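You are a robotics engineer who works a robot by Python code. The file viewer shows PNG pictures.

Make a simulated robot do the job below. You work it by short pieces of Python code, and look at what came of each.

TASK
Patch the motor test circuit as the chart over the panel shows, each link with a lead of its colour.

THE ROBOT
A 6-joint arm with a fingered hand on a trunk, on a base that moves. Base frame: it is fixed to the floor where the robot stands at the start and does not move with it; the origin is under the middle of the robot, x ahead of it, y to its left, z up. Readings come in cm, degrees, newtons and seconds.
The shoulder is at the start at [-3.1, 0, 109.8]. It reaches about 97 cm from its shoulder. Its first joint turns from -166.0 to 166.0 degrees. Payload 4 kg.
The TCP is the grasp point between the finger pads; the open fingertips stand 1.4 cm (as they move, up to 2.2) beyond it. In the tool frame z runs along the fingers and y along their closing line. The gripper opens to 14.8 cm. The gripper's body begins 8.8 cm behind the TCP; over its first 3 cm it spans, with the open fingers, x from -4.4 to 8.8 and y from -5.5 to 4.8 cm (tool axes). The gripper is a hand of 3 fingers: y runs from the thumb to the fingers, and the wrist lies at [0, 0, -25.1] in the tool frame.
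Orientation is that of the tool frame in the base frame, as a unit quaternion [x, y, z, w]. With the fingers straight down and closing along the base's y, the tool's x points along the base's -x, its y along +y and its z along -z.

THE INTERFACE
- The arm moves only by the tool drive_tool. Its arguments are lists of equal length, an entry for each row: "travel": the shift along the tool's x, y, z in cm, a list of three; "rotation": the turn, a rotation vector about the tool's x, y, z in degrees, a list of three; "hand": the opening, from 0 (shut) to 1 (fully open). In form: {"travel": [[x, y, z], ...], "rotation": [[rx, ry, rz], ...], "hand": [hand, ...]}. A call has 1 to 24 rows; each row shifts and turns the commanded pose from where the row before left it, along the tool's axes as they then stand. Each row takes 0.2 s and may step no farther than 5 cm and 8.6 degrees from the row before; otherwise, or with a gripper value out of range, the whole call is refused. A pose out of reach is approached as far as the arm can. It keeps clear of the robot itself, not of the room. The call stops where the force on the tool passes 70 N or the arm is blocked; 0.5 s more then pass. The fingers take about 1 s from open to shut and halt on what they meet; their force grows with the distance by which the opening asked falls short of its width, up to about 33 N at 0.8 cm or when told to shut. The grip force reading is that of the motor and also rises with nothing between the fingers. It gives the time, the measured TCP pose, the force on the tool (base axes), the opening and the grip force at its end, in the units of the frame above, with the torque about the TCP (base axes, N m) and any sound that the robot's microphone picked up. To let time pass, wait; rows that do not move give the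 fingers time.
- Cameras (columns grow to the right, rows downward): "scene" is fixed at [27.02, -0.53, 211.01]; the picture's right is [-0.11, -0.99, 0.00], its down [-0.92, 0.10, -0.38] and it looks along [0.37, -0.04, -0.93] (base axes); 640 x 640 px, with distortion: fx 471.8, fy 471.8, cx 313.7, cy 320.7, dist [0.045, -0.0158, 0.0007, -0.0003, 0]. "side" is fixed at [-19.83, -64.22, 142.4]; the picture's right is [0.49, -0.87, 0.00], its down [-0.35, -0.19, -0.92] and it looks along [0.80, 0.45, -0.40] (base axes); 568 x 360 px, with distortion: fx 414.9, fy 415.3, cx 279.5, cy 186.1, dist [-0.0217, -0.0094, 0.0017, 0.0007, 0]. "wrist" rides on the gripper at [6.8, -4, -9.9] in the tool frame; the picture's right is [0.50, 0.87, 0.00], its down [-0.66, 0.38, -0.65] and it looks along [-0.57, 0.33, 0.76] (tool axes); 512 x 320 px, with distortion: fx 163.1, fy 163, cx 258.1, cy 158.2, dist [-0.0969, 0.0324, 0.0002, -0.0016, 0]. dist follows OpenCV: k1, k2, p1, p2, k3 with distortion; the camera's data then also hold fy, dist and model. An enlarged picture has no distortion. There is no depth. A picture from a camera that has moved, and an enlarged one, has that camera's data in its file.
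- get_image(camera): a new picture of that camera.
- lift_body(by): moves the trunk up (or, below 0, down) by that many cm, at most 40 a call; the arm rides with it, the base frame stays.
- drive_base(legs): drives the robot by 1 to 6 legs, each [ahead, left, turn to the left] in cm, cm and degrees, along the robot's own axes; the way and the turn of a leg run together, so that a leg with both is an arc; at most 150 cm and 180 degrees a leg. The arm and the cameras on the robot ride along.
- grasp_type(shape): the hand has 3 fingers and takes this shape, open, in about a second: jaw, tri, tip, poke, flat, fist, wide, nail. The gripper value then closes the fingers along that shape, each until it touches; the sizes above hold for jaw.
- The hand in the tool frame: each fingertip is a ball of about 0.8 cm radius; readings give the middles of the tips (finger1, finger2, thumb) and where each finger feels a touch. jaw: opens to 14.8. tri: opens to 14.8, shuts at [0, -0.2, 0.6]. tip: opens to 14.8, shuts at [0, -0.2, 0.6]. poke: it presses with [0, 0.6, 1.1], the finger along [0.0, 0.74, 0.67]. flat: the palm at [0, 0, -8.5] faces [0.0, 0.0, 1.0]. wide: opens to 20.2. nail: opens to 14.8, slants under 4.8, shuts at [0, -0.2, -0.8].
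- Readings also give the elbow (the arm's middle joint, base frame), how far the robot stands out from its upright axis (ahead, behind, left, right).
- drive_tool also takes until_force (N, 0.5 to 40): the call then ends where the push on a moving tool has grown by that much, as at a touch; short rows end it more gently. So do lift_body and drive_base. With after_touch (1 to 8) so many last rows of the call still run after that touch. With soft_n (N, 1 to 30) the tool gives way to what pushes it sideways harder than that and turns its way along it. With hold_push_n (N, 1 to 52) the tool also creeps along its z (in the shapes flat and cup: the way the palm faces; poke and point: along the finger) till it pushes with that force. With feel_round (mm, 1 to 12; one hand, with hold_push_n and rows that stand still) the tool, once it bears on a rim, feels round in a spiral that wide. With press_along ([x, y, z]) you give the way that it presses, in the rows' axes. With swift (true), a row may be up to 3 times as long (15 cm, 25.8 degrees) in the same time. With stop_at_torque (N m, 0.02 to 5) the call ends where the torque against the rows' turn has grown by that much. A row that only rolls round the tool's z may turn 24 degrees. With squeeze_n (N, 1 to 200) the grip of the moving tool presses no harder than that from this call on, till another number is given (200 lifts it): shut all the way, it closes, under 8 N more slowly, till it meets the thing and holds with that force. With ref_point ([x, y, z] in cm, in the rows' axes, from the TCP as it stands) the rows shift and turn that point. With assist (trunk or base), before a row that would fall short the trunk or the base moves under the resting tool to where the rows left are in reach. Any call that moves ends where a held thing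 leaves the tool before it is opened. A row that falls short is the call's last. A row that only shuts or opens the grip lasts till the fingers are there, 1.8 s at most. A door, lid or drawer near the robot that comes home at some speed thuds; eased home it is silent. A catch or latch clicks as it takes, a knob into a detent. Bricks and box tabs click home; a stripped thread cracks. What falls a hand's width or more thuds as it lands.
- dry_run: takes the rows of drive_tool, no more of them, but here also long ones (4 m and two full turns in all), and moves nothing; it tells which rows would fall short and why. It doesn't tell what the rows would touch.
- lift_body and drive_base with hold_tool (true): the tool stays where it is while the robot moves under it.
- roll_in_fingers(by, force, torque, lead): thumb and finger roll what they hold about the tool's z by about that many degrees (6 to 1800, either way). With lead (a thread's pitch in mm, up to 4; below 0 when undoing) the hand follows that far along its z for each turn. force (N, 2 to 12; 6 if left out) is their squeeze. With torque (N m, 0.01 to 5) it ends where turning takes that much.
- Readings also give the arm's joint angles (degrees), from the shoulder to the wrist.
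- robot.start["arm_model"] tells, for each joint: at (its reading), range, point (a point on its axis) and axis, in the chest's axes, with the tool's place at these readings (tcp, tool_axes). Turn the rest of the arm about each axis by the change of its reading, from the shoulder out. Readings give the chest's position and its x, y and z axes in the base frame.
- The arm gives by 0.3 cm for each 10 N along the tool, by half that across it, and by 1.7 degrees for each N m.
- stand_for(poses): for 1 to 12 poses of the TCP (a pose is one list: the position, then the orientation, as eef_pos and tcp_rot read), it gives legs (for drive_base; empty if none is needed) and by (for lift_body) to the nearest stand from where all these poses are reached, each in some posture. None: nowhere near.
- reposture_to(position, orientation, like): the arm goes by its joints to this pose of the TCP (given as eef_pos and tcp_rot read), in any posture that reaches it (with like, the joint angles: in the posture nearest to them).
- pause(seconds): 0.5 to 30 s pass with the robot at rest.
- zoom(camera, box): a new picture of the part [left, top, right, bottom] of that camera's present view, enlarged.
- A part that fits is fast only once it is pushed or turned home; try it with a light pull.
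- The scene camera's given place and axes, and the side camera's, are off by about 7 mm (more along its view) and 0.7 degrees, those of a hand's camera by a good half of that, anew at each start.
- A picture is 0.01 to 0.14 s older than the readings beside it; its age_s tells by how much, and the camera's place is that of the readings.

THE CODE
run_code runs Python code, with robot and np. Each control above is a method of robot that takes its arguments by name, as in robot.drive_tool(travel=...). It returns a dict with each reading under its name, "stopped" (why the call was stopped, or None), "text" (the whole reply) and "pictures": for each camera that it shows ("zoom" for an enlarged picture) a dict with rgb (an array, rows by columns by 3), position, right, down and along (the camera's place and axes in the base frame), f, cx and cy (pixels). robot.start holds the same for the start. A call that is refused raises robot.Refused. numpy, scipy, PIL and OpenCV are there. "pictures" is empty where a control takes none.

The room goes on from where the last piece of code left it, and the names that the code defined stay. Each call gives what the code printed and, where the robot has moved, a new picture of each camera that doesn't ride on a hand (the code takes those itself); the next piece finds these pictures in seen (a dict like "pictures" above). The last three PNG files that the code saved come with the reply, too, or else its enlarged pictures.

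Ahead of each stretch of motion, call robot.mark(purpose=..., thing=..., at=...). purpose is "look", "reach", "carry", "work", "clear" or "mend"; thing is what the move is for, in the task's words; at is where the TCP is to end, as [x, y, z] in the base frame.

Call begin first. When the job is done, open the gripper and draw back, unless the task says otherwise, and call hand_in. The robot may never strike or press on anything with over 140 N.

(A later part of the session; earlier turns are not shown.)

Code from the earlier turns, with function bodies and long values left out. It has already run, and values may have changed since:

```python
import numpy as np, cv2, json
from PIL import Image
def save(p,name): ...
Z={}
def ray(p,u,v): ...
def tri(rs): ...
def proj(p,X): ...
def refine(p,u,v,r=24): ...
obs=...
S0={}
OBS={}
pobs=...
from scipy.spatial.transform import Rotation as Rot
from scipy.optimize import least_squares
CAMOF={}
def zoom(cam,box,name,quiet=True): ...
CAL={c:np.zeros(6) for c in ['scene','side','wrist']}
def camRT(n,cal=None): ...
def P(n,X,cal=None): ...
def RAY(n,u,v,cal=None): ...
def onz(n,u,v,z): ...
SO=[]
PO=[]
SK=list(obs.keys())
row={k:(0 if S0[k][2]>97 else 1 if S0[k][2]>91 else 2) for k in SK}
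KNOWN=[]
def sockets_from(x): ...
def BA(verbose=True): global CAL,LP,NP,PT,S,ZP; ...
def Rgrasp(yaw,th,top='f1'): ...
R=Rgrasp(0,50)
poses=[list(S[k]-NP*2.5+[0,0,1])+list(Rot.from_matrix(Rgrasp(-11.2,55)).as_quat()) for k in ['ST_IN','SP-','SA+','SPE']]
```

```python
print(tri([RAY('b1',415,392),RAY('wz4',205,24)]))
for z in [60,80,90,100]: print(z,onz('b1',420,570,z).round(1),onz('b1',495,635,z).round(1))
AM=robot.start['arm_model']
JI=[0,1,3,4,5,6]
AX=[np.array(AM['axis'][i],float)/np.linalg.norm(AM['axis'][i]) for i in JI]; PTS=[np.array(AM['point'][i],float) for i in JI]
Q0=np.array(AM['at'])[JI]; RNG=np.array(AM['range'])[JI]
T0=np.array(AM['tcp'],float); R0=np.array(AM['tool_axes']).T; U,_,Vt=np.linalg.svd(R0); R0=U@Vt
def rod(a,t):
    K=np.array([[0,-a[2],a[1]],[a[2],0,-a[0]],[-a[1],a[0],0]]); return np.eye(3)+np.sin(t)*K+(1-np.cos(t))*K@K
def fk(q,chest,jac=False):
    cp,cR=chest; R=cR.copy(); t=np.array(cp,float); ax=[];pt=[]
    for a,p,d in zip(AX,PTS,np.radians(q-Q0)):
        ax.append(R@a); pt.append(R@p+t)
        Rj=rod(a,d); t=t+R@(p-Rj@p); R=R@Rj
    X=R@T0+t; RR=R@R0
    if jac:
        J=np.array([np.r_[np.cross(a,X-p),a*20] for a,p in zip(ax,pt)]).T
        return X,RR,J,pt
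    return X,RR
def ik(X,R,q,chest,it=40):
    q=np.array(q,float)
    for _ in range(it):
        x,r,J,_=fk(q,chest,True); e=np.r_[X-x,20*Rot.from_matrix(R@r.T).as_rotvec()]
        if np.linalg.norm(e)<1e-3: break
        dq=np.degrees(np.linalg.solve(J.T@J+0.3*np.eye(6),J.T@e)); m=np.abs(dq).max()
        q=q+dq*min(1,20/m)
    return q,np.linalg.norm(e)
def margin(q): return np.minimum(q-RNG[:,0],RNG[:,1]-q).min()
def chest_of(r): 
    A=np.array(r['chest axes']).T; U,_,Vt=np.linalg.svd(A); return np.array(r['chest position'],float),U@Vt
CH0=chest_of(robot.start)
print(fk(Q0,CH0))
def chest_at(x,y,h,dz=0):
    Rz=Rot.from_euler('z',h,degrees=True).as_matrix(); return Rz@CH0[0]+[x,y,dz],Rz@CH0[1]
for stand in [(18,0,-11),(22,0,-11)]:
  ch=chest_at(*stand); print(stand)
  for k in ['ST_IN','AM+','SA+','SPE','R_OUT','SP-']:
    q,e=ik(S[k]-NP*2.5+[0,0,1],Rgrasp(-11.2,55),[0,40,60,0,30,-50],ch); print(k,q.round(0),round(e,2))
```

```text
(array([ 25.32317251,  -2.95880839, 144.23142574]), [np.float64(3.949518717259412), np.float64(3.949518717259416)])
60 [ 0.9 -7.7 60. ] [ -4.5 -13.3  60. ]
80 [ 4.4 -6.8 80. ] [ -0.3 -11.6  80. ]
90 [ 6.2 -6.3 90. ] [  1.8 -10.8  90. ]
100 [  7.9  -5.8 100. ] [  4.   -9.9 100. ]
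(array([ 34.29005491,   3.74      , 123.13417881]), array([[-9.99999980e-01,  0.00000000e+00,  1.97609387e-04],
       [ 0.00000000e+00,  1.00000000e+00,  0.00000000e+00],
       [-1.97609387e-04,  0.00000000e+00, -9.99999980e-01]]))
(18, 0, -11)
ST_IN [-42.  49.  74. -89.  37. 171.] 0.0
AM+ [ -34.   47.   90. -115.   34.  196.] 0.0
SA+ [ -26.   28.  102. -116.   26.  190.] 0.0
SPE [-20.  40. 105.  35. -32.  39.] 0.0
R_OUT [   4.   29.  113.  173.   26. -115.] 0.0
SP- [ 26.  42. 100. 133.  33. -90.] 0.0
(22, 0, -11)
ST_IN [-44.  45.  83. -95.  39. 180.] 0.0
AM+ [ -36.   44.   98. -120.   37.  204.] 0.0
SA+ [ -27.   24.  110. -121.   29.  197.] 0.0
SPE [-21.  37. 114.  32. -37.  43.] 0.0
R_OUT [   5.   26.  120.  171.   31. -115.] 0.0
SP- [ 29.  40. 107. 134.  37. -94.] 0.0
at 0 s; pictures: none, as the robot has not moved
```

```python
def ik_all(X,R,ch):
    out=[]
    b=ch[1].T@(X-R[:,2]*25-ch[0]); j1=-np.degrees(np.arctan2(b[1],b[0]-3))
    for s in [(0,-30,-50),(90,-50,-140),(-90,-50,50),(150,-70,150),(-150,-70,100),(0,60,100),(90,50,-90),(-90,50,0)]:
        q,e=ik(X,R,[j1,35,95,*s],ch)
        if e<0.05:
            q=(q+180)%360-180
            if not any(np.abs(q-o).max()<2 for o in out) and q[2]>0: out.append(q)
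    return sorted(out,key=lambda q:q[4])
plugs={'K1a':((68.5,-6.7),-75.5),'K1b':((64.5,-7.8),-75.5),'Oa':((73,12),-50),'Ga':((75,23),-74),'Y2a':((71,-40),80),'Y2b':((69.5,-39.5),80),'R2a':((60.7,-23.6),101),'R3a':((45,-31.8),-170),'K2a':((56,3.3),74),'Ba':((71,55),72),'Y1a':((79.5,44.5),-160),'R1a':((100,46),-35)}
for stand in [(20,-4,-11,0),(20,-4,-11,5)]:
  ch=chest_at(*stand); print(stand)
  for k in ['ST_IN','AM+','SA+','SPE','MA2','R_OUT','T+','T-','SP-']:
    print(k,[q.round(0).astype(int).tolist() for q in ik_all(S[k]-NP*2.5+[0,0,1],Rgrasp(-11.2,55),ch)])
  for k,(xy,yaw) in plugs.items():
    print(k,[q.round(0).astype(int).tolist() for q in ik_all(np.r_[xy,82.2],Rgrasp(yaw,55),ch)])
```

```text
(20, -4, -11, 0)
ST_IN [[-46, 51, 72, 93, -41, -10], [-46, 51, 72, -87, 41, 170]]
AM+ [[-39, 47, 90, 69, -37, 15], [-39, 47, 90, -111, 37, -165]]
SA+ [[-31, 28, 104, 69, -30, 9], [-31, 28, 104, -111, 30, -171]]
SPE [[-25, 39, 108, 41, -36, 37], [-25, 39, 108, -139, 36, -143]]
MA2 [[-14, 21, 115, 34, -23, 35], [-14, 21, 115, -146, 23, -145]]
R_OUT [[-1, 27, 118, 2, -29, 59], [-1, 27, 118, -178, 29, -121]]
T+ [[6, 20, 118, -15, -22, 71], [6, 20, 118, 165, 22, -109]]
T- [[6, 27, 118, -11, -29, 67], [6, 27, 118, 169, 29, -113]]
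SP- [[24, 39, 109, -38, -36, 82], [24, 39, 109, 142, 36, -98]]
K1a [[-30, 49, 103, 105, -63, 37], [-30, 49, 103, -75, 63, -144]]
K1b [[-30, 46, 111, 103, -62, 43], [-30, 46, 111, -77, 62, -137]]
Oa [[-46, 53, 94, 99, -62, 29], [-46, 53, 94, -81, 62, -151]]
Ga [[-51, 79, 34, 126, -94, 9], [-51, 79, 34, -54, 94, -171]]
Y2a []
Y2b []
R2a [[29, 61, 68, -146, -92, 83], [29, 61, 68, 34, 92, -97]]
R3a [[16, 52, 91, 152, -78, 41], [16, 52, 91, -28, 78, -139]]
K2a [[10, 41, 128, -96, -57, 62], [10, 41, 128, 84, 57, -118]]
Ba [[-49, 62, 71, -74, -24, 106], [-49, 62, 71, 106, 24, -74]]
Y1a []
R1a []
(20, -4, -11, 5)
ST_IN [[-46, 56, 71, 88, -40, -3], [-46, 56, 71, -92, 40, 177]]
AM+ [[-38, 53, 88, 64, -38, 21], [-38, 53, 88, -116, 38, -159]]
SA+ [[-30, 33, 104, 59, -32, 20], [-30, 33, 104, -121, 32, -160]]
SPE [[-24, 46, 106, 36, -39, 42], [-24, 46, 106, -144, 39, -138]]
MA2 [[-14, 27, 116, 26, -29, 43], [-14, 27, 116, -154, 29, -137]]
R_OUT [[-1, 34, 118, 1, -35, 59], [-1, 34, 118, -179, 35, -121]]
T+ [[6, 26, 118, -11, -28, 68], [6, 26, 118, 169, 28, -112]]
T- [[6, 34, 117, -9, -35, 65], [6, 34, 117, 171, 35, -115]]
SP- [[24, 45, 107, -34, -39, 77], [24, 45, 107, 146, 39, -103]]
K1a [[-29, 55, 99, 103, -62, 40], [-29, 55, 99, -77, 62, -140]]
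K1b [[-29, 53, 108, 100, -61, 47], [-30, 53, 108, -80, 61, -133]]
Oa [[-45, 59, 91, 97, -62, 33], [-45, 59, 91, -83, 62, -147]]
Ga [[-51, 98, 2, 124, -101, -2], [-51, 89, 22, 125, -95, 6], [-51, 89, 22, -55, 95, -174]]
Y2a []
Y2b []
R2a [[28, 68, 64, -145, -90, 82], [28, 68, 64, 35, 90, -98]]
R3a [[16, 58, 88, 151, -76, 43], [16, 58, 87, -29, 76, -137]]
K2a [[10, 49, 125, -93, -56, 56], [10, 49, 125, 87, 56, -124]]
Ba [[-48, 68, 67, -71, -25, 101], [-48, 68, 67, 109, 25, -79]]
Y1a []
R1a []
at 0 s; pictures: none, as the robot has not moved
```

```python
ST={'r':robot.start}
def upd(r,show=True):
    if 'eef_pos' in r: ST['r']=r
    if show:
        print('t',r.get('t'),'stop',r.get('stopped'),'pos',r.get('eef_pos'),'F',r.get('contact_force'),'gap',r.get('finger_gap'),'grip',r.get('grip_force'))
        known=('t:','eef_pos','tcp_rot','contact_force','finger_gap','grip_force','shape','elbow','trunk travel','stands out','chest','robot x')
        print('   '+' | '.join(l for l in r['text'].split('\n') if not l.startswith(known)))
    return r
def cur():
    r=ST['r']; return np.array(r['eef_pos'],float),Rot.from_quat(r['tcp_rot']).as_matrix()
def curq(): return np.array(ST['r']['joint angles'],float)[JI]
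def curch(): return chest_of(ST['r'])
ch=chest_at(22,-2,-11)
Xh=np.array([68.3,-5.0,90.]); Rh=Rgrasp(-75.5,55)
qs=ik_all(Xh,Rh,ch); print(qs)
for s in np.linspace(0,1,11):
    q=Q0+(qs[0]-Q0)*s; X,R=fk(q,ch); print(X.round(1),R[:,2].round(2),(X@NP).round(1))
```

```text
[array([-30.91290004,  36.62737821, 110.35689877, 108.27002404,
       -64.73122159,  32.27621184]), array([ -30.92705342,   36.62883231,  110.33744207,  -71.71454243,
         64.74578619, -147.73819751])]
[ 56.4  -4.9 123.1] [ 0. -0. -1.] 56.2
[ 63.5   1.  119.9] [ 0.16  0.18 -0.97] 62.1
[ 70.    6.1 117.6] [ 0.32  0.32 -0.89] 67.5
[ 75.8   9.8 115.8] [ 0.47  0.39 -0.79] 72.4
[ 80.8  11.4 113.6] [ 0.61  0.38 -0.7 ] 77.0
[ 84.4  11.  110.5] [ 0.72  0.27 -0.64] 80.7
[ 86.2   8.8 106.2] [ 0.77  0.1  -0.63] 82.8
[ 85.5   5.5 101.2] [ 0.75 -0.13 -0.65] 82.8
[82.1  1.5 96.2] [ 0.64 -0.37 -0.67] 80.2
[76.1 -2.2 92.1] [ 0.45 -0.6  -0.66] 75.1
[68.3 -5.  90. ] [ 0.21 -0.79 -0.57] 68.0
at 0 s; pictures: none, as the robot has not moved
```

```python
Xh=np.array([66.5,0.5,96.]); Rh=Rgrasp(-75.5,55)
q=ik_all(Xh,Rh,chest_at(22,-2,-11))[0]; X,R=fk(q,CH0); print(q,X)
path=np.array([fk(Q0+(q-Q0)*s,CH0)[0] for s in np.linspace(0,1,11)]); print((path@NP).max(),path[:,2].min())
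robot.mark(purpose='reach',thing='black lead, first plug',at=Xh.tolist())
r=upd(robot.reposture_to(position=X.tolist(),orientation=Rot.from_matrix(R).as_quat().tolist(),like=[q[0],q[1],0,q[2],q[3],q[4],q[5]]))
print(r['text'])
```

```text
[-38.50594796  30.24628955 109.83204319 116.26772814 -71.52429729
  27.24824527] [43.20535925 10.94504782 95.9999876 ]
54.192708905253156 95.9999876022182
t 4.3 stop None pos [43.07, 10.94, 96.04] F [0.2, 0.9, 0.2] gap 14.78 grip 0.0
   torque: [0.01, 0.0, -0.03] | fingertips: [[7.13, 4.1, 0.58], [-7.1, 4.06, 0.53], [0.08, -8.18, 0.63]] | joint angles: [-38.6, 30.3, 0.0, 109.9, 116.4, -71.6, 27.2]
t: 4.3
eef_pos: [43.07, 10.94, 96.04]
tcp_rot: [0.847, -0.263, 0.313, 0.341]
contact_force: [0.2, 0.9, 0.2]
torque: [0.01, 0.0, -0.03]
finger_gap: 14.78
grip_force: 0.0
shape: jaw
fingertips: [[7.13, 4.1, 0.58], [-7.1, 4.06, 0.53], [0.08, -8.18, 0.63]]
joint angles: [-38.6, 30.3, 0.0, 109.9, 116.4, -71.6, 27.2]
elbow: [18.64, 13.67, 137.1]
trunk travel left (down, up): [-25.0, 6.7]
robot x, y, heading: [0.09, -0.45, 0.1]
stands out: [50.1, 29.3, 35.3, 26.0]
chest position: [-6.11, 0.06, 110.25]
chest axes: [[0.988, 0.0, -0.1542], [0.0, 1.0, 0.0], [0.1542, 0.0, 0.988]]
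at 4 s; pictures: scene, side
```

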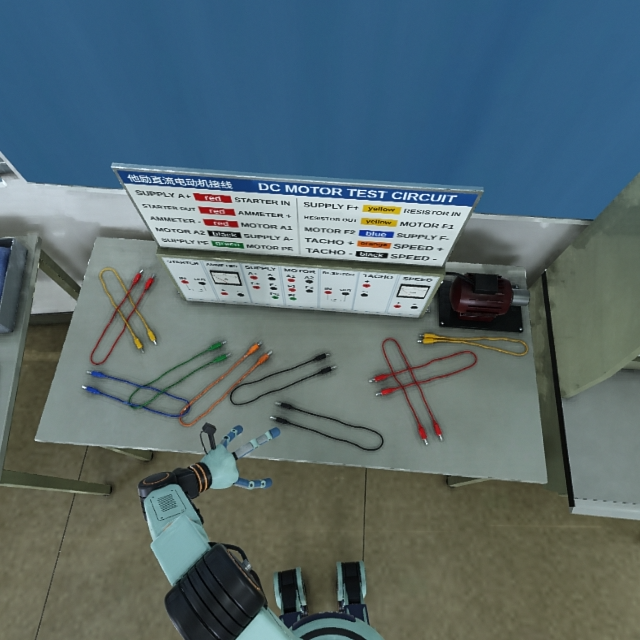

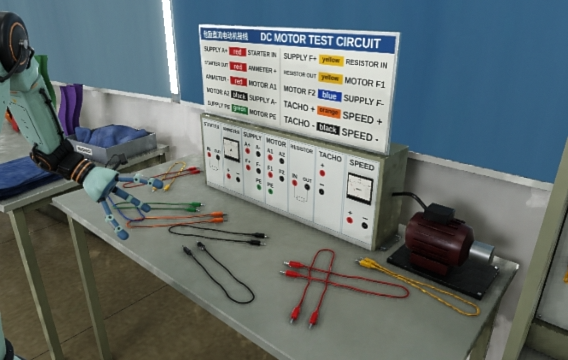

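```python
from PIL import ImageDraw
def tipsW():
    X,R=cur(); return np.array(ST['r']['fingertips'])@R.T+X
def look(cam,X,half,name,pts=None,segs=None):
    """zoom centred on world point X; half = half width in cm"""
    p=robot.get_image(camera=cam)['pictures'][cam]
    R=np.array([p['right'],p['down'],p['along']]).T; d=(np.array(X)-p['position'])@R
    K=np.array([[p['f'],0,p['cx']],[0,p.get('fy',p['f']),p['cy']],[0,0,1]])
    uv=cv2.projectPoints(d[None],np.zeros(3),np.zeros(3),K,np.array(p['dist'],float))[0][0,0]
    H,W=p['rgb'].shape[:2]; hw=max(half*p['f']/d[2],8); hh=hw*H/W
    hw=min(hw,W/2); hh=min(hh,H/2)
    u=np.clip(uv[0],hw,W-hw); v=np.clip(uv[1],hh,H-hh)
    zoom(cam,[u-hw,v-hh,u+hw,v+hh],name)
    show(name,pts,segs); return Z[name]
def show(name,pts=None,segs=None,sc=None,out=None):
    im=Image.fromarray(Z[name]['rgb']); 
    if sc is None: sc=1 if CAMOF[name]=='scene' else 2
    if sc!=1: im=im.resize((im.width*sc,im.height*sc),Image.BICUBIC)
    d=ImageDraw.Draw(im); f=lambda X:(P(name,np.array(X,float))+0.5)*sc-0.5
    if pts is not None:
        for X in pts:
            u,v=f(X); d.line([u-5,v,u+5,v],fill=(255,0,255)); d.line([u,v-5,u,v+5],fill=(255,0,255))
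    if segs is not None:
        for A,B in segs: d.line([*f(A),*f(B)],fill=(0,255,255))
    im.save(out or name+'.png')
X,R=cur()
look('scene',X,12,'c1s',tipsW()); look('side',X,14,'c1d',tipsW())
zoom('wrist',[0,0,512,320],'wc1'); show('wc1',list(tipsW())+list(PT.values())+list(S.values()))
print(tipsW(),Z['wc1']['f'])
```

```text
[[ 45.32229654   6.2760683  102.45546579]
 [ 35.85391812   9.63775342  92.37846807]
 [ 48.73019864  15.60274185  92.36077592]] 152.0
at 4 s; pictures: c1s.png, c1d.png, wc1.png
```

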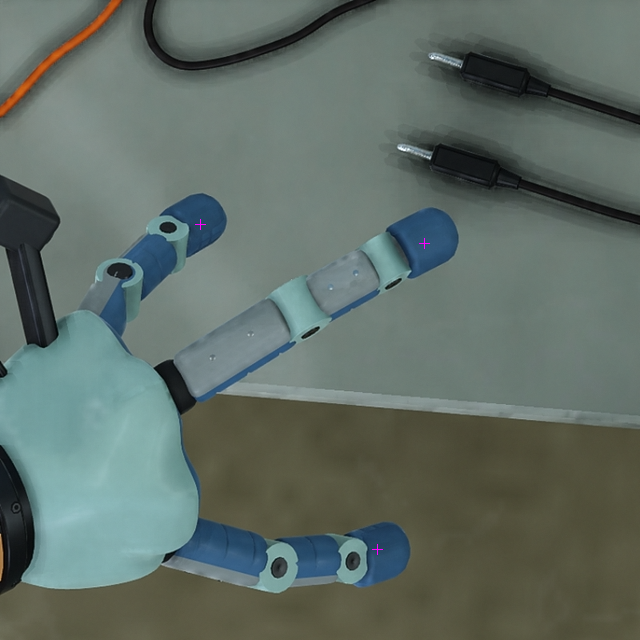

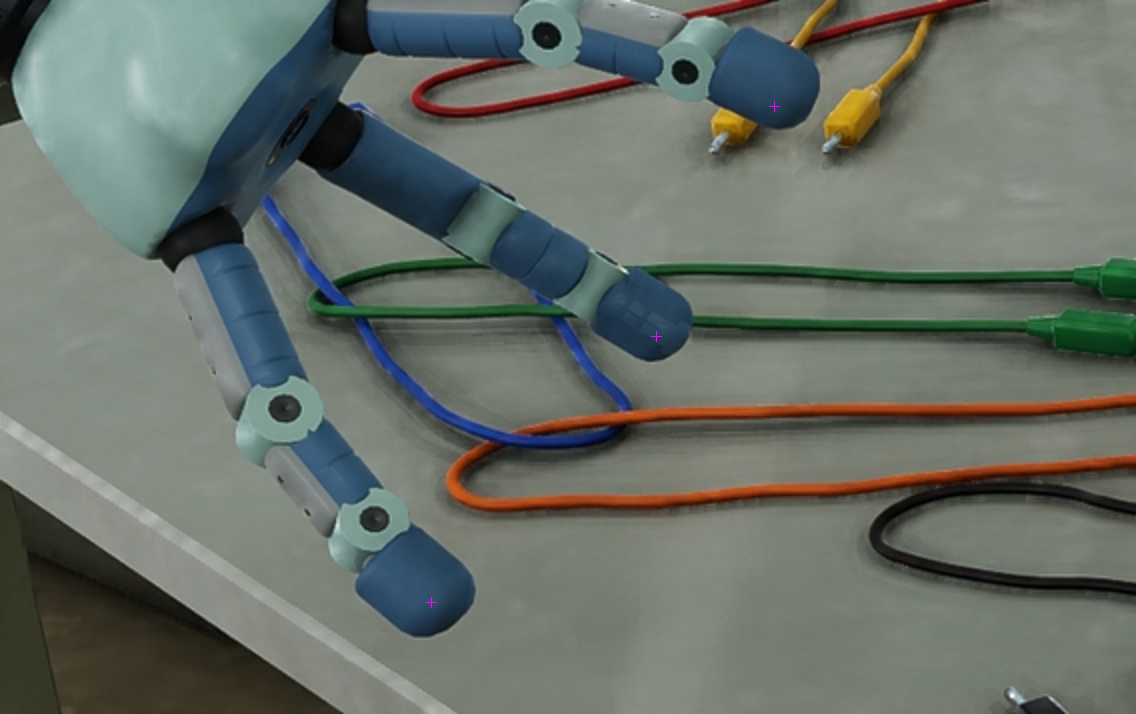

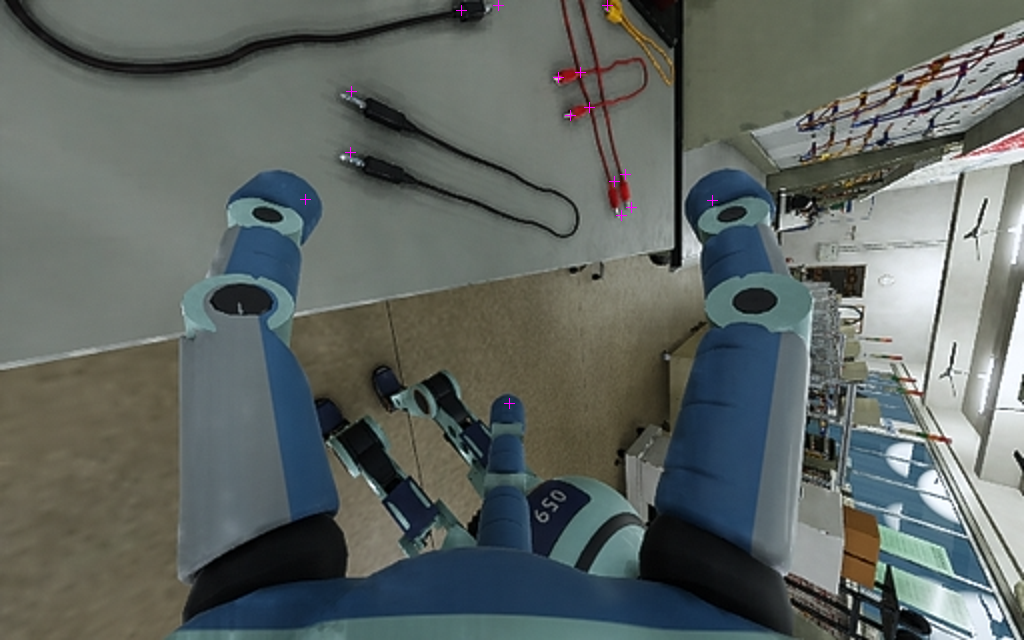

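```python
zoom('wrist',[150,25,240,100],'wc2'); show('wc2',list(PT.values()))
zoom('wrist',[240,10,350,115],'wc3'); show('wc3',list(PT.values()))
```

```text
at 4 s; pictures: wc2.png, wc3.png
```

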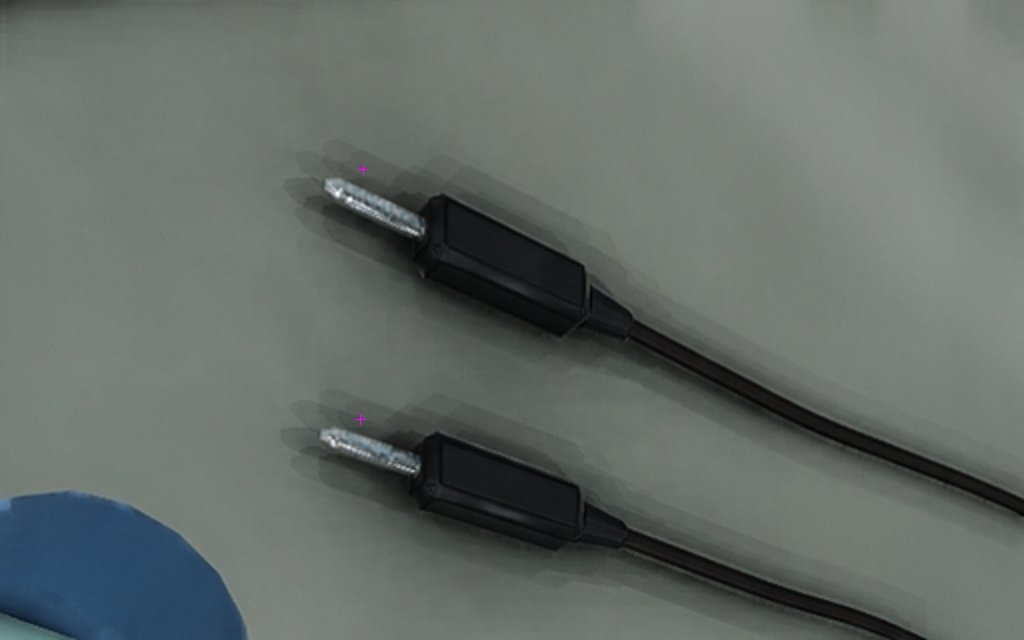

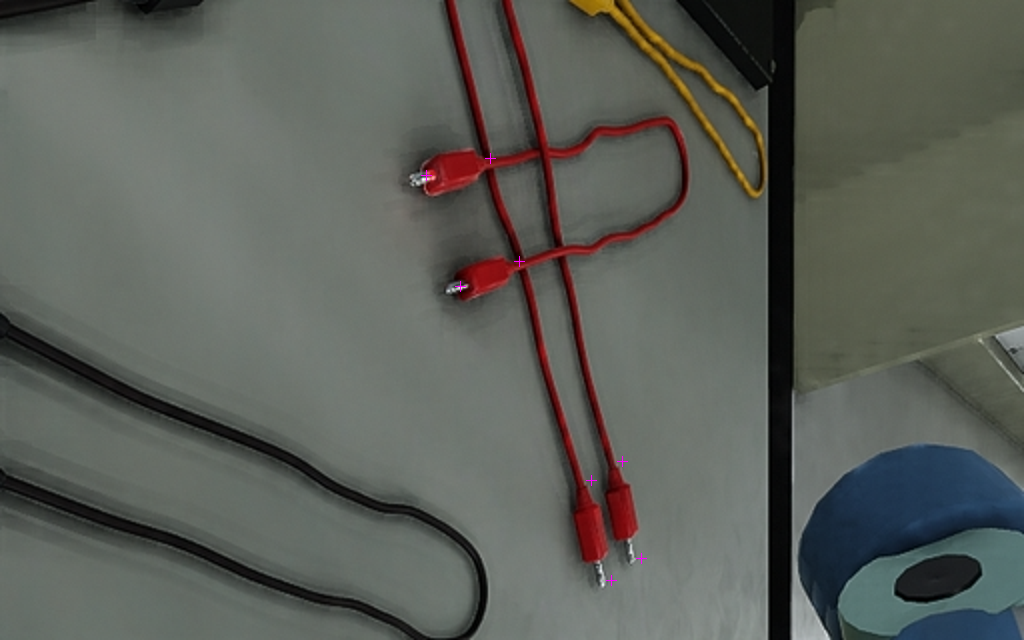

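```python
def h(u,v,sc=2): return np.array([(u+.5)/sc-.5,(v+.5)/sc-.5])
for k,n,u,v in [('K2a_tip','wc2',325,183),('K2b_tip','wc2',321,434),('R2a_tip','wc3',410,181),('R2b_tip','wc3',447,290),('R3a_tip','wc3',602,586),('R3b_tip','wc3',632,563),('R3a_rear','wc3',583,487),('R3b_rear','wc3',615,468)]:
    PO.append((k,n,h(u,v),1.5))
res=BA()
print(PT['K1a_tip'],PT['K1a_rear'])
r=upd(robot.drive_base(legs=[[22,-2,-11]])); print(r['text'])
```

```text
scene [-0.21  0.08  0.45  0.29  0.05  0.26] [0.25 0.24 0.44 0.09 0.12 0.17]
side [ 0.09  0.17 -0.24 -0.19 -0.51 -0.2 ] [0.29 0.28 0.42 0.09 0.16 0.12]
wrist [ 0.33 -0.1   0.03  0.01 -0.15  0.07] [0.16 0.16 0.2  0.1  0.15 0.15]
yaw -11.22 0.19 d,z [83.65 98.68 92.88 87.08] [0.27 0.26 0.27 0.29] ZP 80.76 0.3 rms 0.36
[ 69.42789635 -10.03512901  80.75778098] [68.03602657 -4.65010054 80.75778098]
t 6.3 stop None pos [66.06, -1.56, 96.08] F [-0.2, -0.6, 0.1] gap 14.78 grip 0.0
   torque: [-0.02, -0.01, 0.0] | fingertips: [[7.13, 4.1, 0.58], [-7.1, 4.06, 0.53], [0.08, -8.18, 0.63]] | joint angles: [-38.6, 30.2, 0.0, 109.9, 116.3, -71.5, 27.2]
t: 6.3
eef_pos: [66.06, -1.56, 96.08]
tcp_rot: [0.819, -0.342, 0.279, 0.367]
contact_force: [-0.2, -0.6, 0.1]
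torque: [-0.02, -0.01, 0.0]
finger_gap: 14.78
grip_force: 0.0
shape: jaw
fingertips: [[7.13, 4.1, 0.58], [-7.1, 4.06, 0.53], [0.08, -8.18, 0.63]]
joint angles: [-38.6, 30.2, 0.0, 109.9, 116.3, -71.5, 27.2]
elbow: [42.4, 6.12, 137.29]
trunk travel left (down, up): [-25.0, 6.7]
robot x, y, heading: [21.67, -4.25, -11.3]
stands out: [50.2, 29.3, 35.2, 26.0]
chest position: [15.64, -2.95, 110.31]
chest axes: [[0.9701, -0.187, -0.1545], [0.1893, 0.9819, 0.0001], [0.1517, -0.0293, 0.988]]
at 6 s; pictures: scene, side
```

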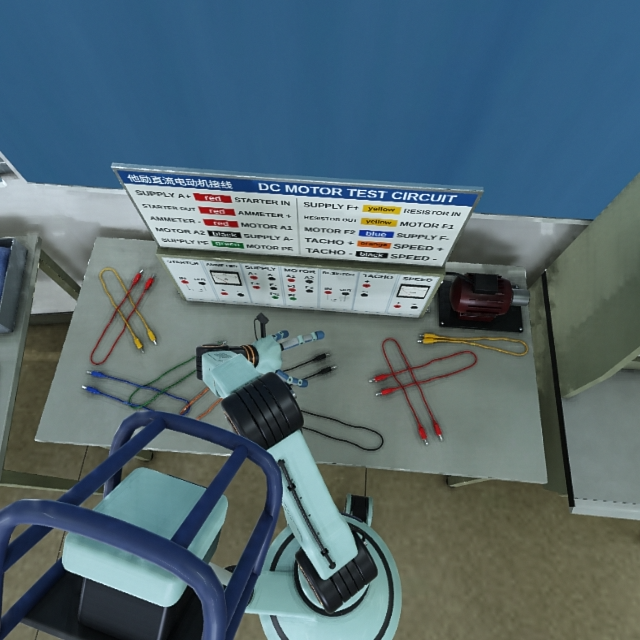

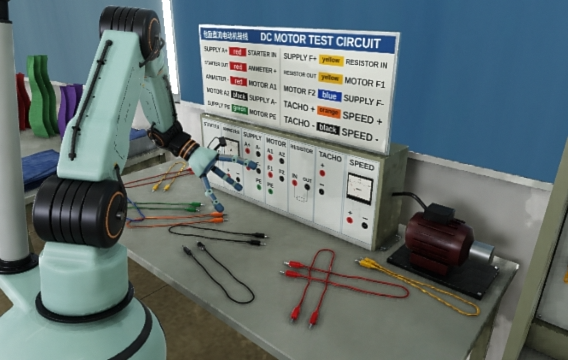

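```python
from scipy.spatial.transform import Slerp
from scipy.interpolate import CubicSpline
UP=np.array([0,0,1.]); U1=np.array([.8660254,.5,0])
ST['hand']=1.0
def hand_of_r(r): return float(np.clip((2*r-1.6)/14.8,0,1))
def rows_from(poses,start=None):
    X,R=start or cur(); tr=[];ro=[]
    for x,r in poses:
        tr.append((R.T@(x-X)).round(4).tolist()); ro.append(np.degrees(Rot.from_matrix(R.T@r).as_rotvec()).round(4).tolist()); X,R=x,r
    return tr,ro
def bez(pts,s):
    p=[np.array(a,float) for a in pts]
    while len(p)>1: p=[a+(b-a)*s for a,b in zip(p[:-1],p[1:])]
    return p[0]
def ease(s,k=0.6): return (1-k)*s+k*(3*s*s-2*s**3)
def plan(X,R,ctrl=(),vmax=4.0,wmax=7.5,nmin=2,rwin=(0,1),start=None,Rmid=None):
    X0,R0_=start or cur(); pts=[X0,*ctrl,X]
    sl=Slerp([0,1],Rot.from_matrix([R0_,R])) if Rmid is None else Slerp([0,.5,1],Rot.from_matrix([R0_,Rmid,R]))
    for n in range(nmin,100):
        ss=[ease((i+1)/n) for i in range(n)]
        ps=[(bez(pts,s),sl(np.clip((s-rwin[0])/(rwin[1]-rwin[0]),0,1)).as_matrix()) for s in ss]
        tr,ro=rows_from(ps,(X0,R0_))
        if np.linalg.norm(tr,axis=1).max()<=vmax and np.linalg.norm(ro,axis=1).max()<=wmax: return ps
def check(ps,q=None,ch=None,verbose=True):
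    q=curq() if q is None else q; ch=ch or curch(); worst=0;mm=999;step=0;w6=999
    for x,r in ps:
        q2,e=ik(x,r,q,ch); step=max(step,np.abs(q2-q).max()); q=q2; worst=max(worst,e); mm=min(mm,margin(q)); w6=min(w6,abs(q[4]))
    if verbose: print('plan: n',len(ps),'err',round(worst,2),'margin',round(mm),'maxstep',round(step),'min|J6|',round(w6),'q',q.round(0))
    return worst<0.1 and mm>1
def run(ps,hand=None,hwin=(0,1),show_=True,**kw):
    h0=ST['hand']; h1=h0 if hand is None else hand; n=len(ps)
    hs=[float(h0+(h1-h0)*np.clip(((i+1)/n-hwin[0])/(hwin[1]-hwin[0]),0,1)) for i in range(n)]
    k=int(np.ceil(n/24)); m=int(np.ceil(n/k))
    for i in range(0,n,m):
        tr,ro=rows_from(ps[i:i+m])
        r=robot.drive_tool(travel=tr,rotation=ro,hand=hs[i:i+m],**kw); ST['hand']=hs[min(i+m,n)-1]
        upd(r,show_ and (i+m>=n or r['stopped']))
        if r['stopped']: break
    return r
def move(X,R=None,hand=None,ctrl=(),vmax=4.0,wmax=7.5,nmin=2,rwin=(0,1),hwin=(0,1),Rmid=None,**kw):
    R=cur()[1] if R is None else R
    ps=plan(np.array(X,float),R,ctrl,vmax,wmax,nmin,rwin,Rmid=Rmid)
    if not check(ps,verbose=len(ps)>4): raise Exception('plan infeasible')
    return run(ps,hand,hwin,**kw)
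def pinch_off(r): return -0.5*r*U1+np.array([0,0,0.6])
def tcp_for(pinch,R,r): return np.array(pinch)-R@pinch_off(r)
tip,rear=PT['K1a_tip'],PT['K1a_rear']; a=(tip-rear)/np.linalg.norm(tip-rear); yaw=np.degrees(np.arctan2(a[1],a[0])); print(yaw)
TH=52
Rg=Rgrasp(yaw,TH); pin=tip-a*3.8
Xh=tcp_for(pin+UP*3.5,Rg,2.3)
robot.mark(purpose='reach',thing='black lead, first plug',at=tcp_for(pin,Rg,2.3).tolist())
r=move(Xh,Rg,hand=hand_of_r(2.3),nmin=7,hwin=(0,0.7))
print(Xh,Rot.from_matrix(cur()[1]@Rg.T).as_rotvec(degrees=True))
pts=list(tipsW())+[tip,rear]
look('scene',pin,8,'s',pts); look('side',pin+UP*3,10,'d',pts); look('wrist',pin+UP*1.5,8,'w',pts);
```

```text
-75.5079115189101
plan: n 7 err 0.0 margin 37 maxstep 2 min|J6| 61 q [-30.  42. 108. 108. -61.  34.]
t 8.2 stop None pos [68.47, -6.47, 85.36] F [0.5, 0.3, 0.1] gap 5.27 grip 0.1
   torque: [0.0, 0.0, -0.02] | fingertips: [[2.72, 1.5, 0.56], [-2.62, 1.5, 0.56], [0.0, -3.89, 0.63]] | joint angles: [-30.1, 41.8, 0.0, 107.8, 107.8, -60.9, 34.1] | joints allow a turn about the tool's z of: [130.0, -200.0]
[68.53581933 -6.58375719 85.53339023] [-0.12919947  0.14160654  0.11677943]
at 8 s; pictures: scene, side, s.png, d.png, w.png
```

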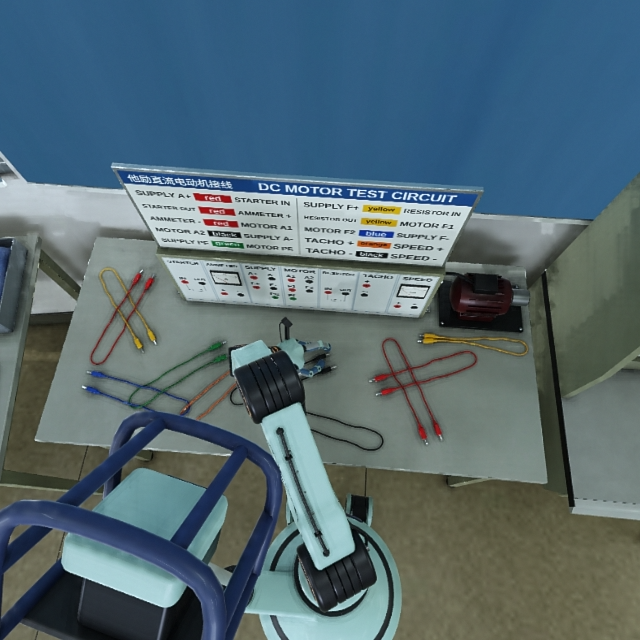

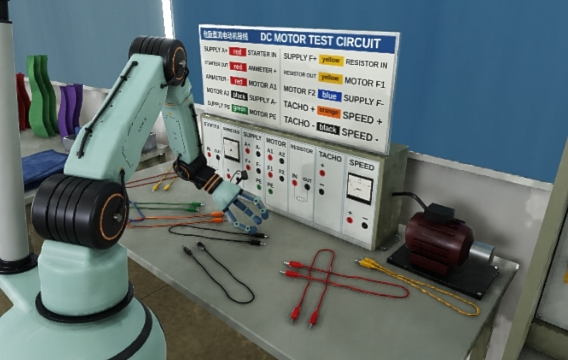

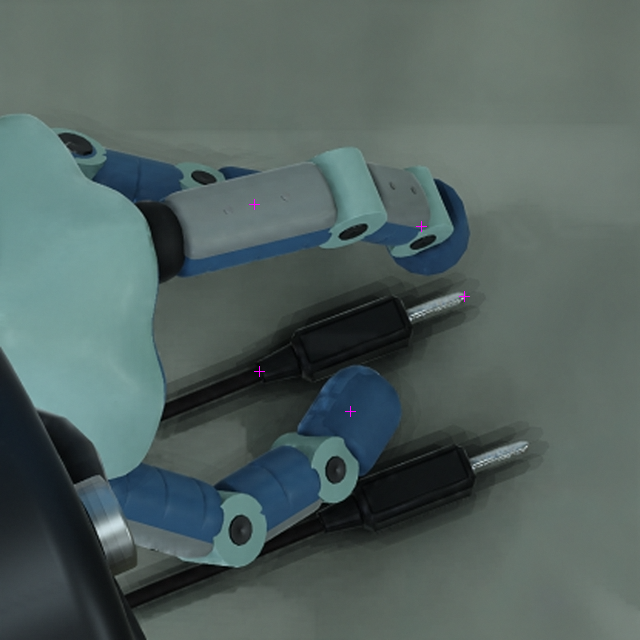

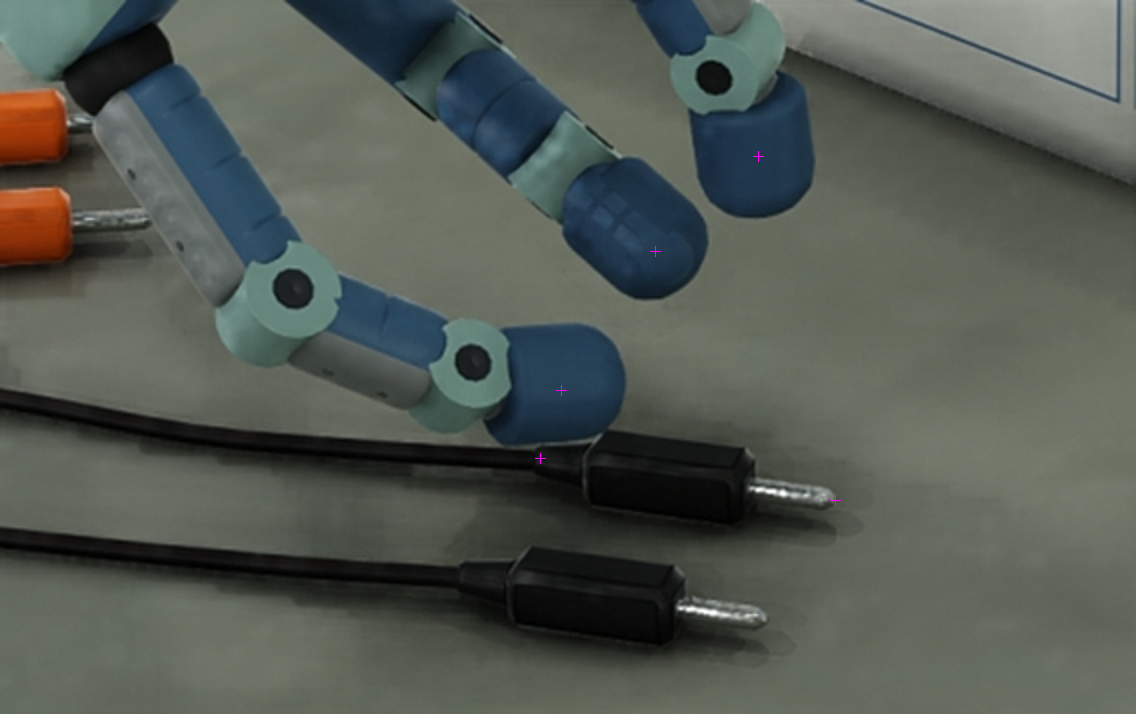

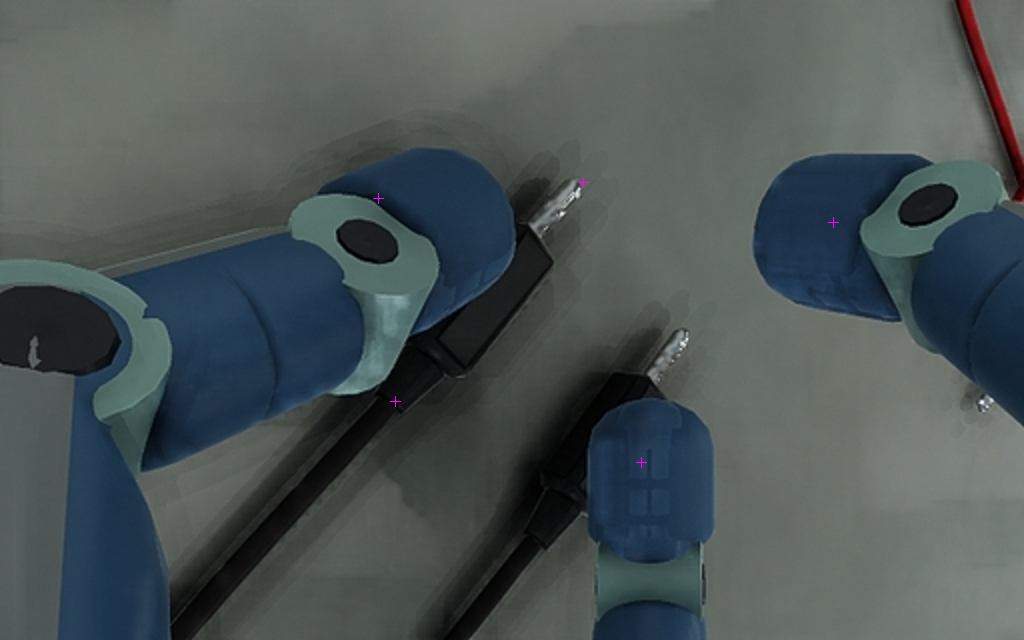

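```python
r=upd(robot.pause(seconds=0.5))
pts=list(tipsW())+[tip,rear]
look('scene',pin,8,'s',pts); look('side',pin+UP*3,10,'d',pts); look('wrist',pin+UP*1.5,8,'w',pts);
X,R=cur()
for nm,a_,b_ in [('DIP2',(335,468),(472,361)),('PIP2',(240,531),(293,289)),('DIP1',(425,241),(714,77))]:
    x,e=tri([RAY('s',*a_),RAY('d',*h(*b_))]); print(nm,(R.T@(x-X)).round(2),np.round(e,2))
```

```text
t 9.0 stop None pos [68.46, -6.45, 85.39] F [0.3, 0.1, -0.6] gap 3.02 grip 0.0
   mean force: [-0.18, 0.17, 0.12] | torque: [0.0, 0.0, 0.0] | fingertips: [[1.52, 0.77, 0.44], [-1.49, 0.77, 0.43], [0.02, -2.22, 0.5]] | joint angles: [-30.1, 41.8, 0.0, 107.9, 107.8, -60.9, 34.1]
DIP2 [-3.09  3.04 -1.03] [0.01 0.01]
PIP2 [-4.06  3.68 -4.22] [0. 0.]
DIP1 [ 3.36  3.07 -0.97] [0.05 0.05]
at 9 s; pictures: scene, side, s.png, d.png, w.png
```

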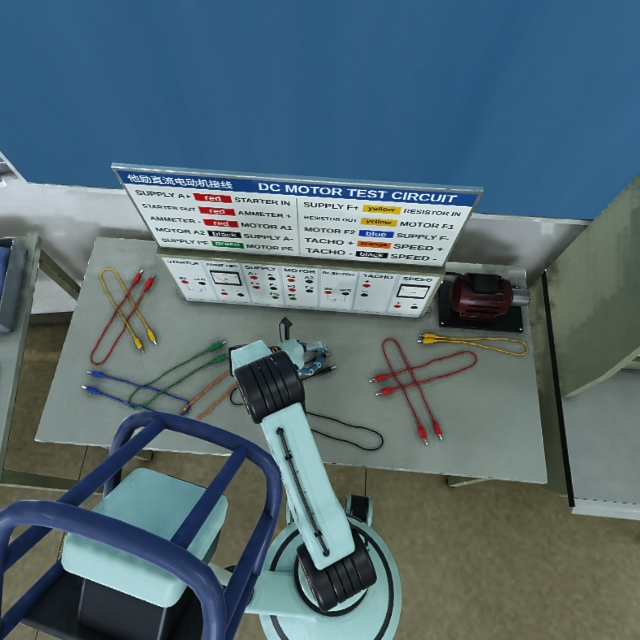

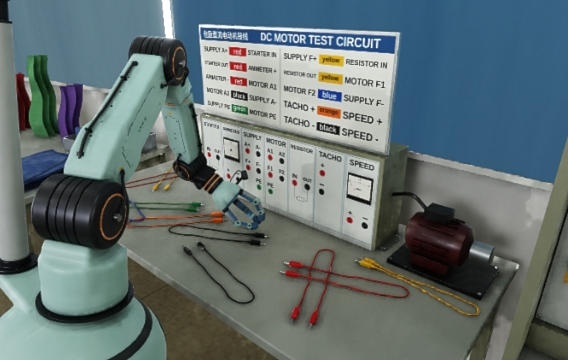

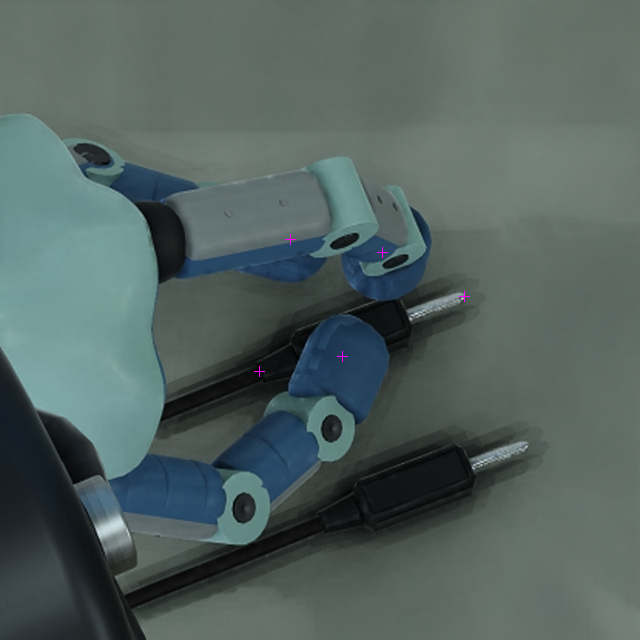

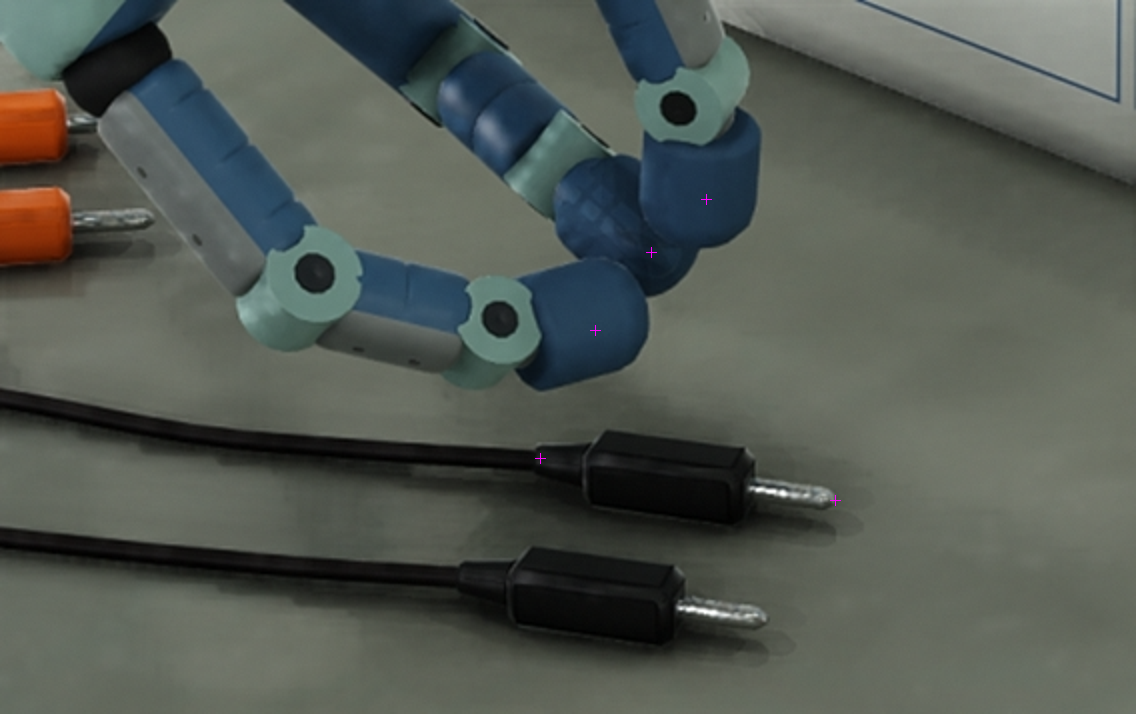

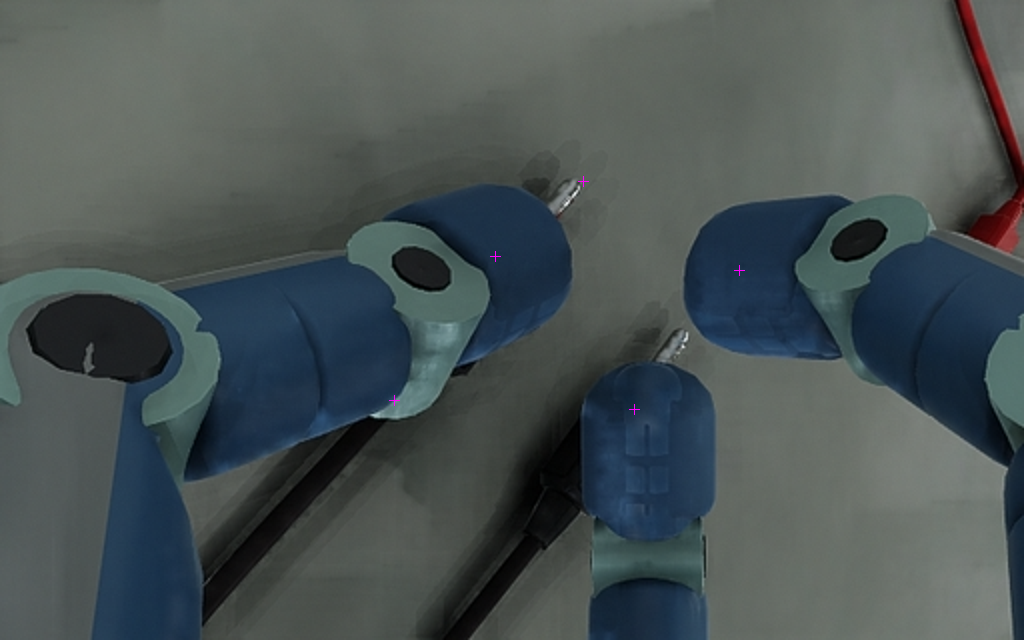

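```python
V1=np.array([.5,-.8660254,0]) # towards the thumb, along the pinch line
def pinchW():
    t=tipsW(); return (t[1]+t[2])/2
def off(rf,rt): return (np.array([-.866*rf,.5*rf,.48])+np.array([0,-rt,.5]))/2
pin=tip-a*3.95
Xg=pin-Rg@off(1.65,2.1)
X1=Xg+UP*2.0
ps=plan(X1,Rg,nmin=3)+[(X1,Rg)]*2
r=run(ps,hand=4.1/14.8,hwin=(0,0.2))
pts=list(tipsW())+[tip,rear]; print(tipsW(),X1)
look('scene',pin,6,'s',pts); look('side',pin+UP*1,7,'d',pts); look('wrist',pin+UP*1.5,8,'w',pts);
```

```text
t 10.1 stop None pos [68.36, -6.47, 83.9] F [-0.2, -0.3, 0.0] gap 3.96 grip 0.0
   mean force: [-0.31, 0.23, 0.05] | torque: [0.0, 0.0, 0.01] | fingertips: [[2.39, 1.36, 0.61], [-2.49, 1.37, 0.58], [-0.03, -2.76, 0.6]] | joint angles: [-29.9, 43.8, 0.0, 107.2, 107.3, -60.2, 35.7] | joints allow a turn about the tool's z of: [130.0, -200.0]
[[68.91634254 -8.5775889  85.6839148 ]
 [65.89217838 -6.63248197 82.38446178]
 [70.56291278 -5.49602445 82.42451807]] [68.29856601 -6.44454137 83.79820088]
at 10 s; pictures: scene, side, s.png, d.png, w.png
```

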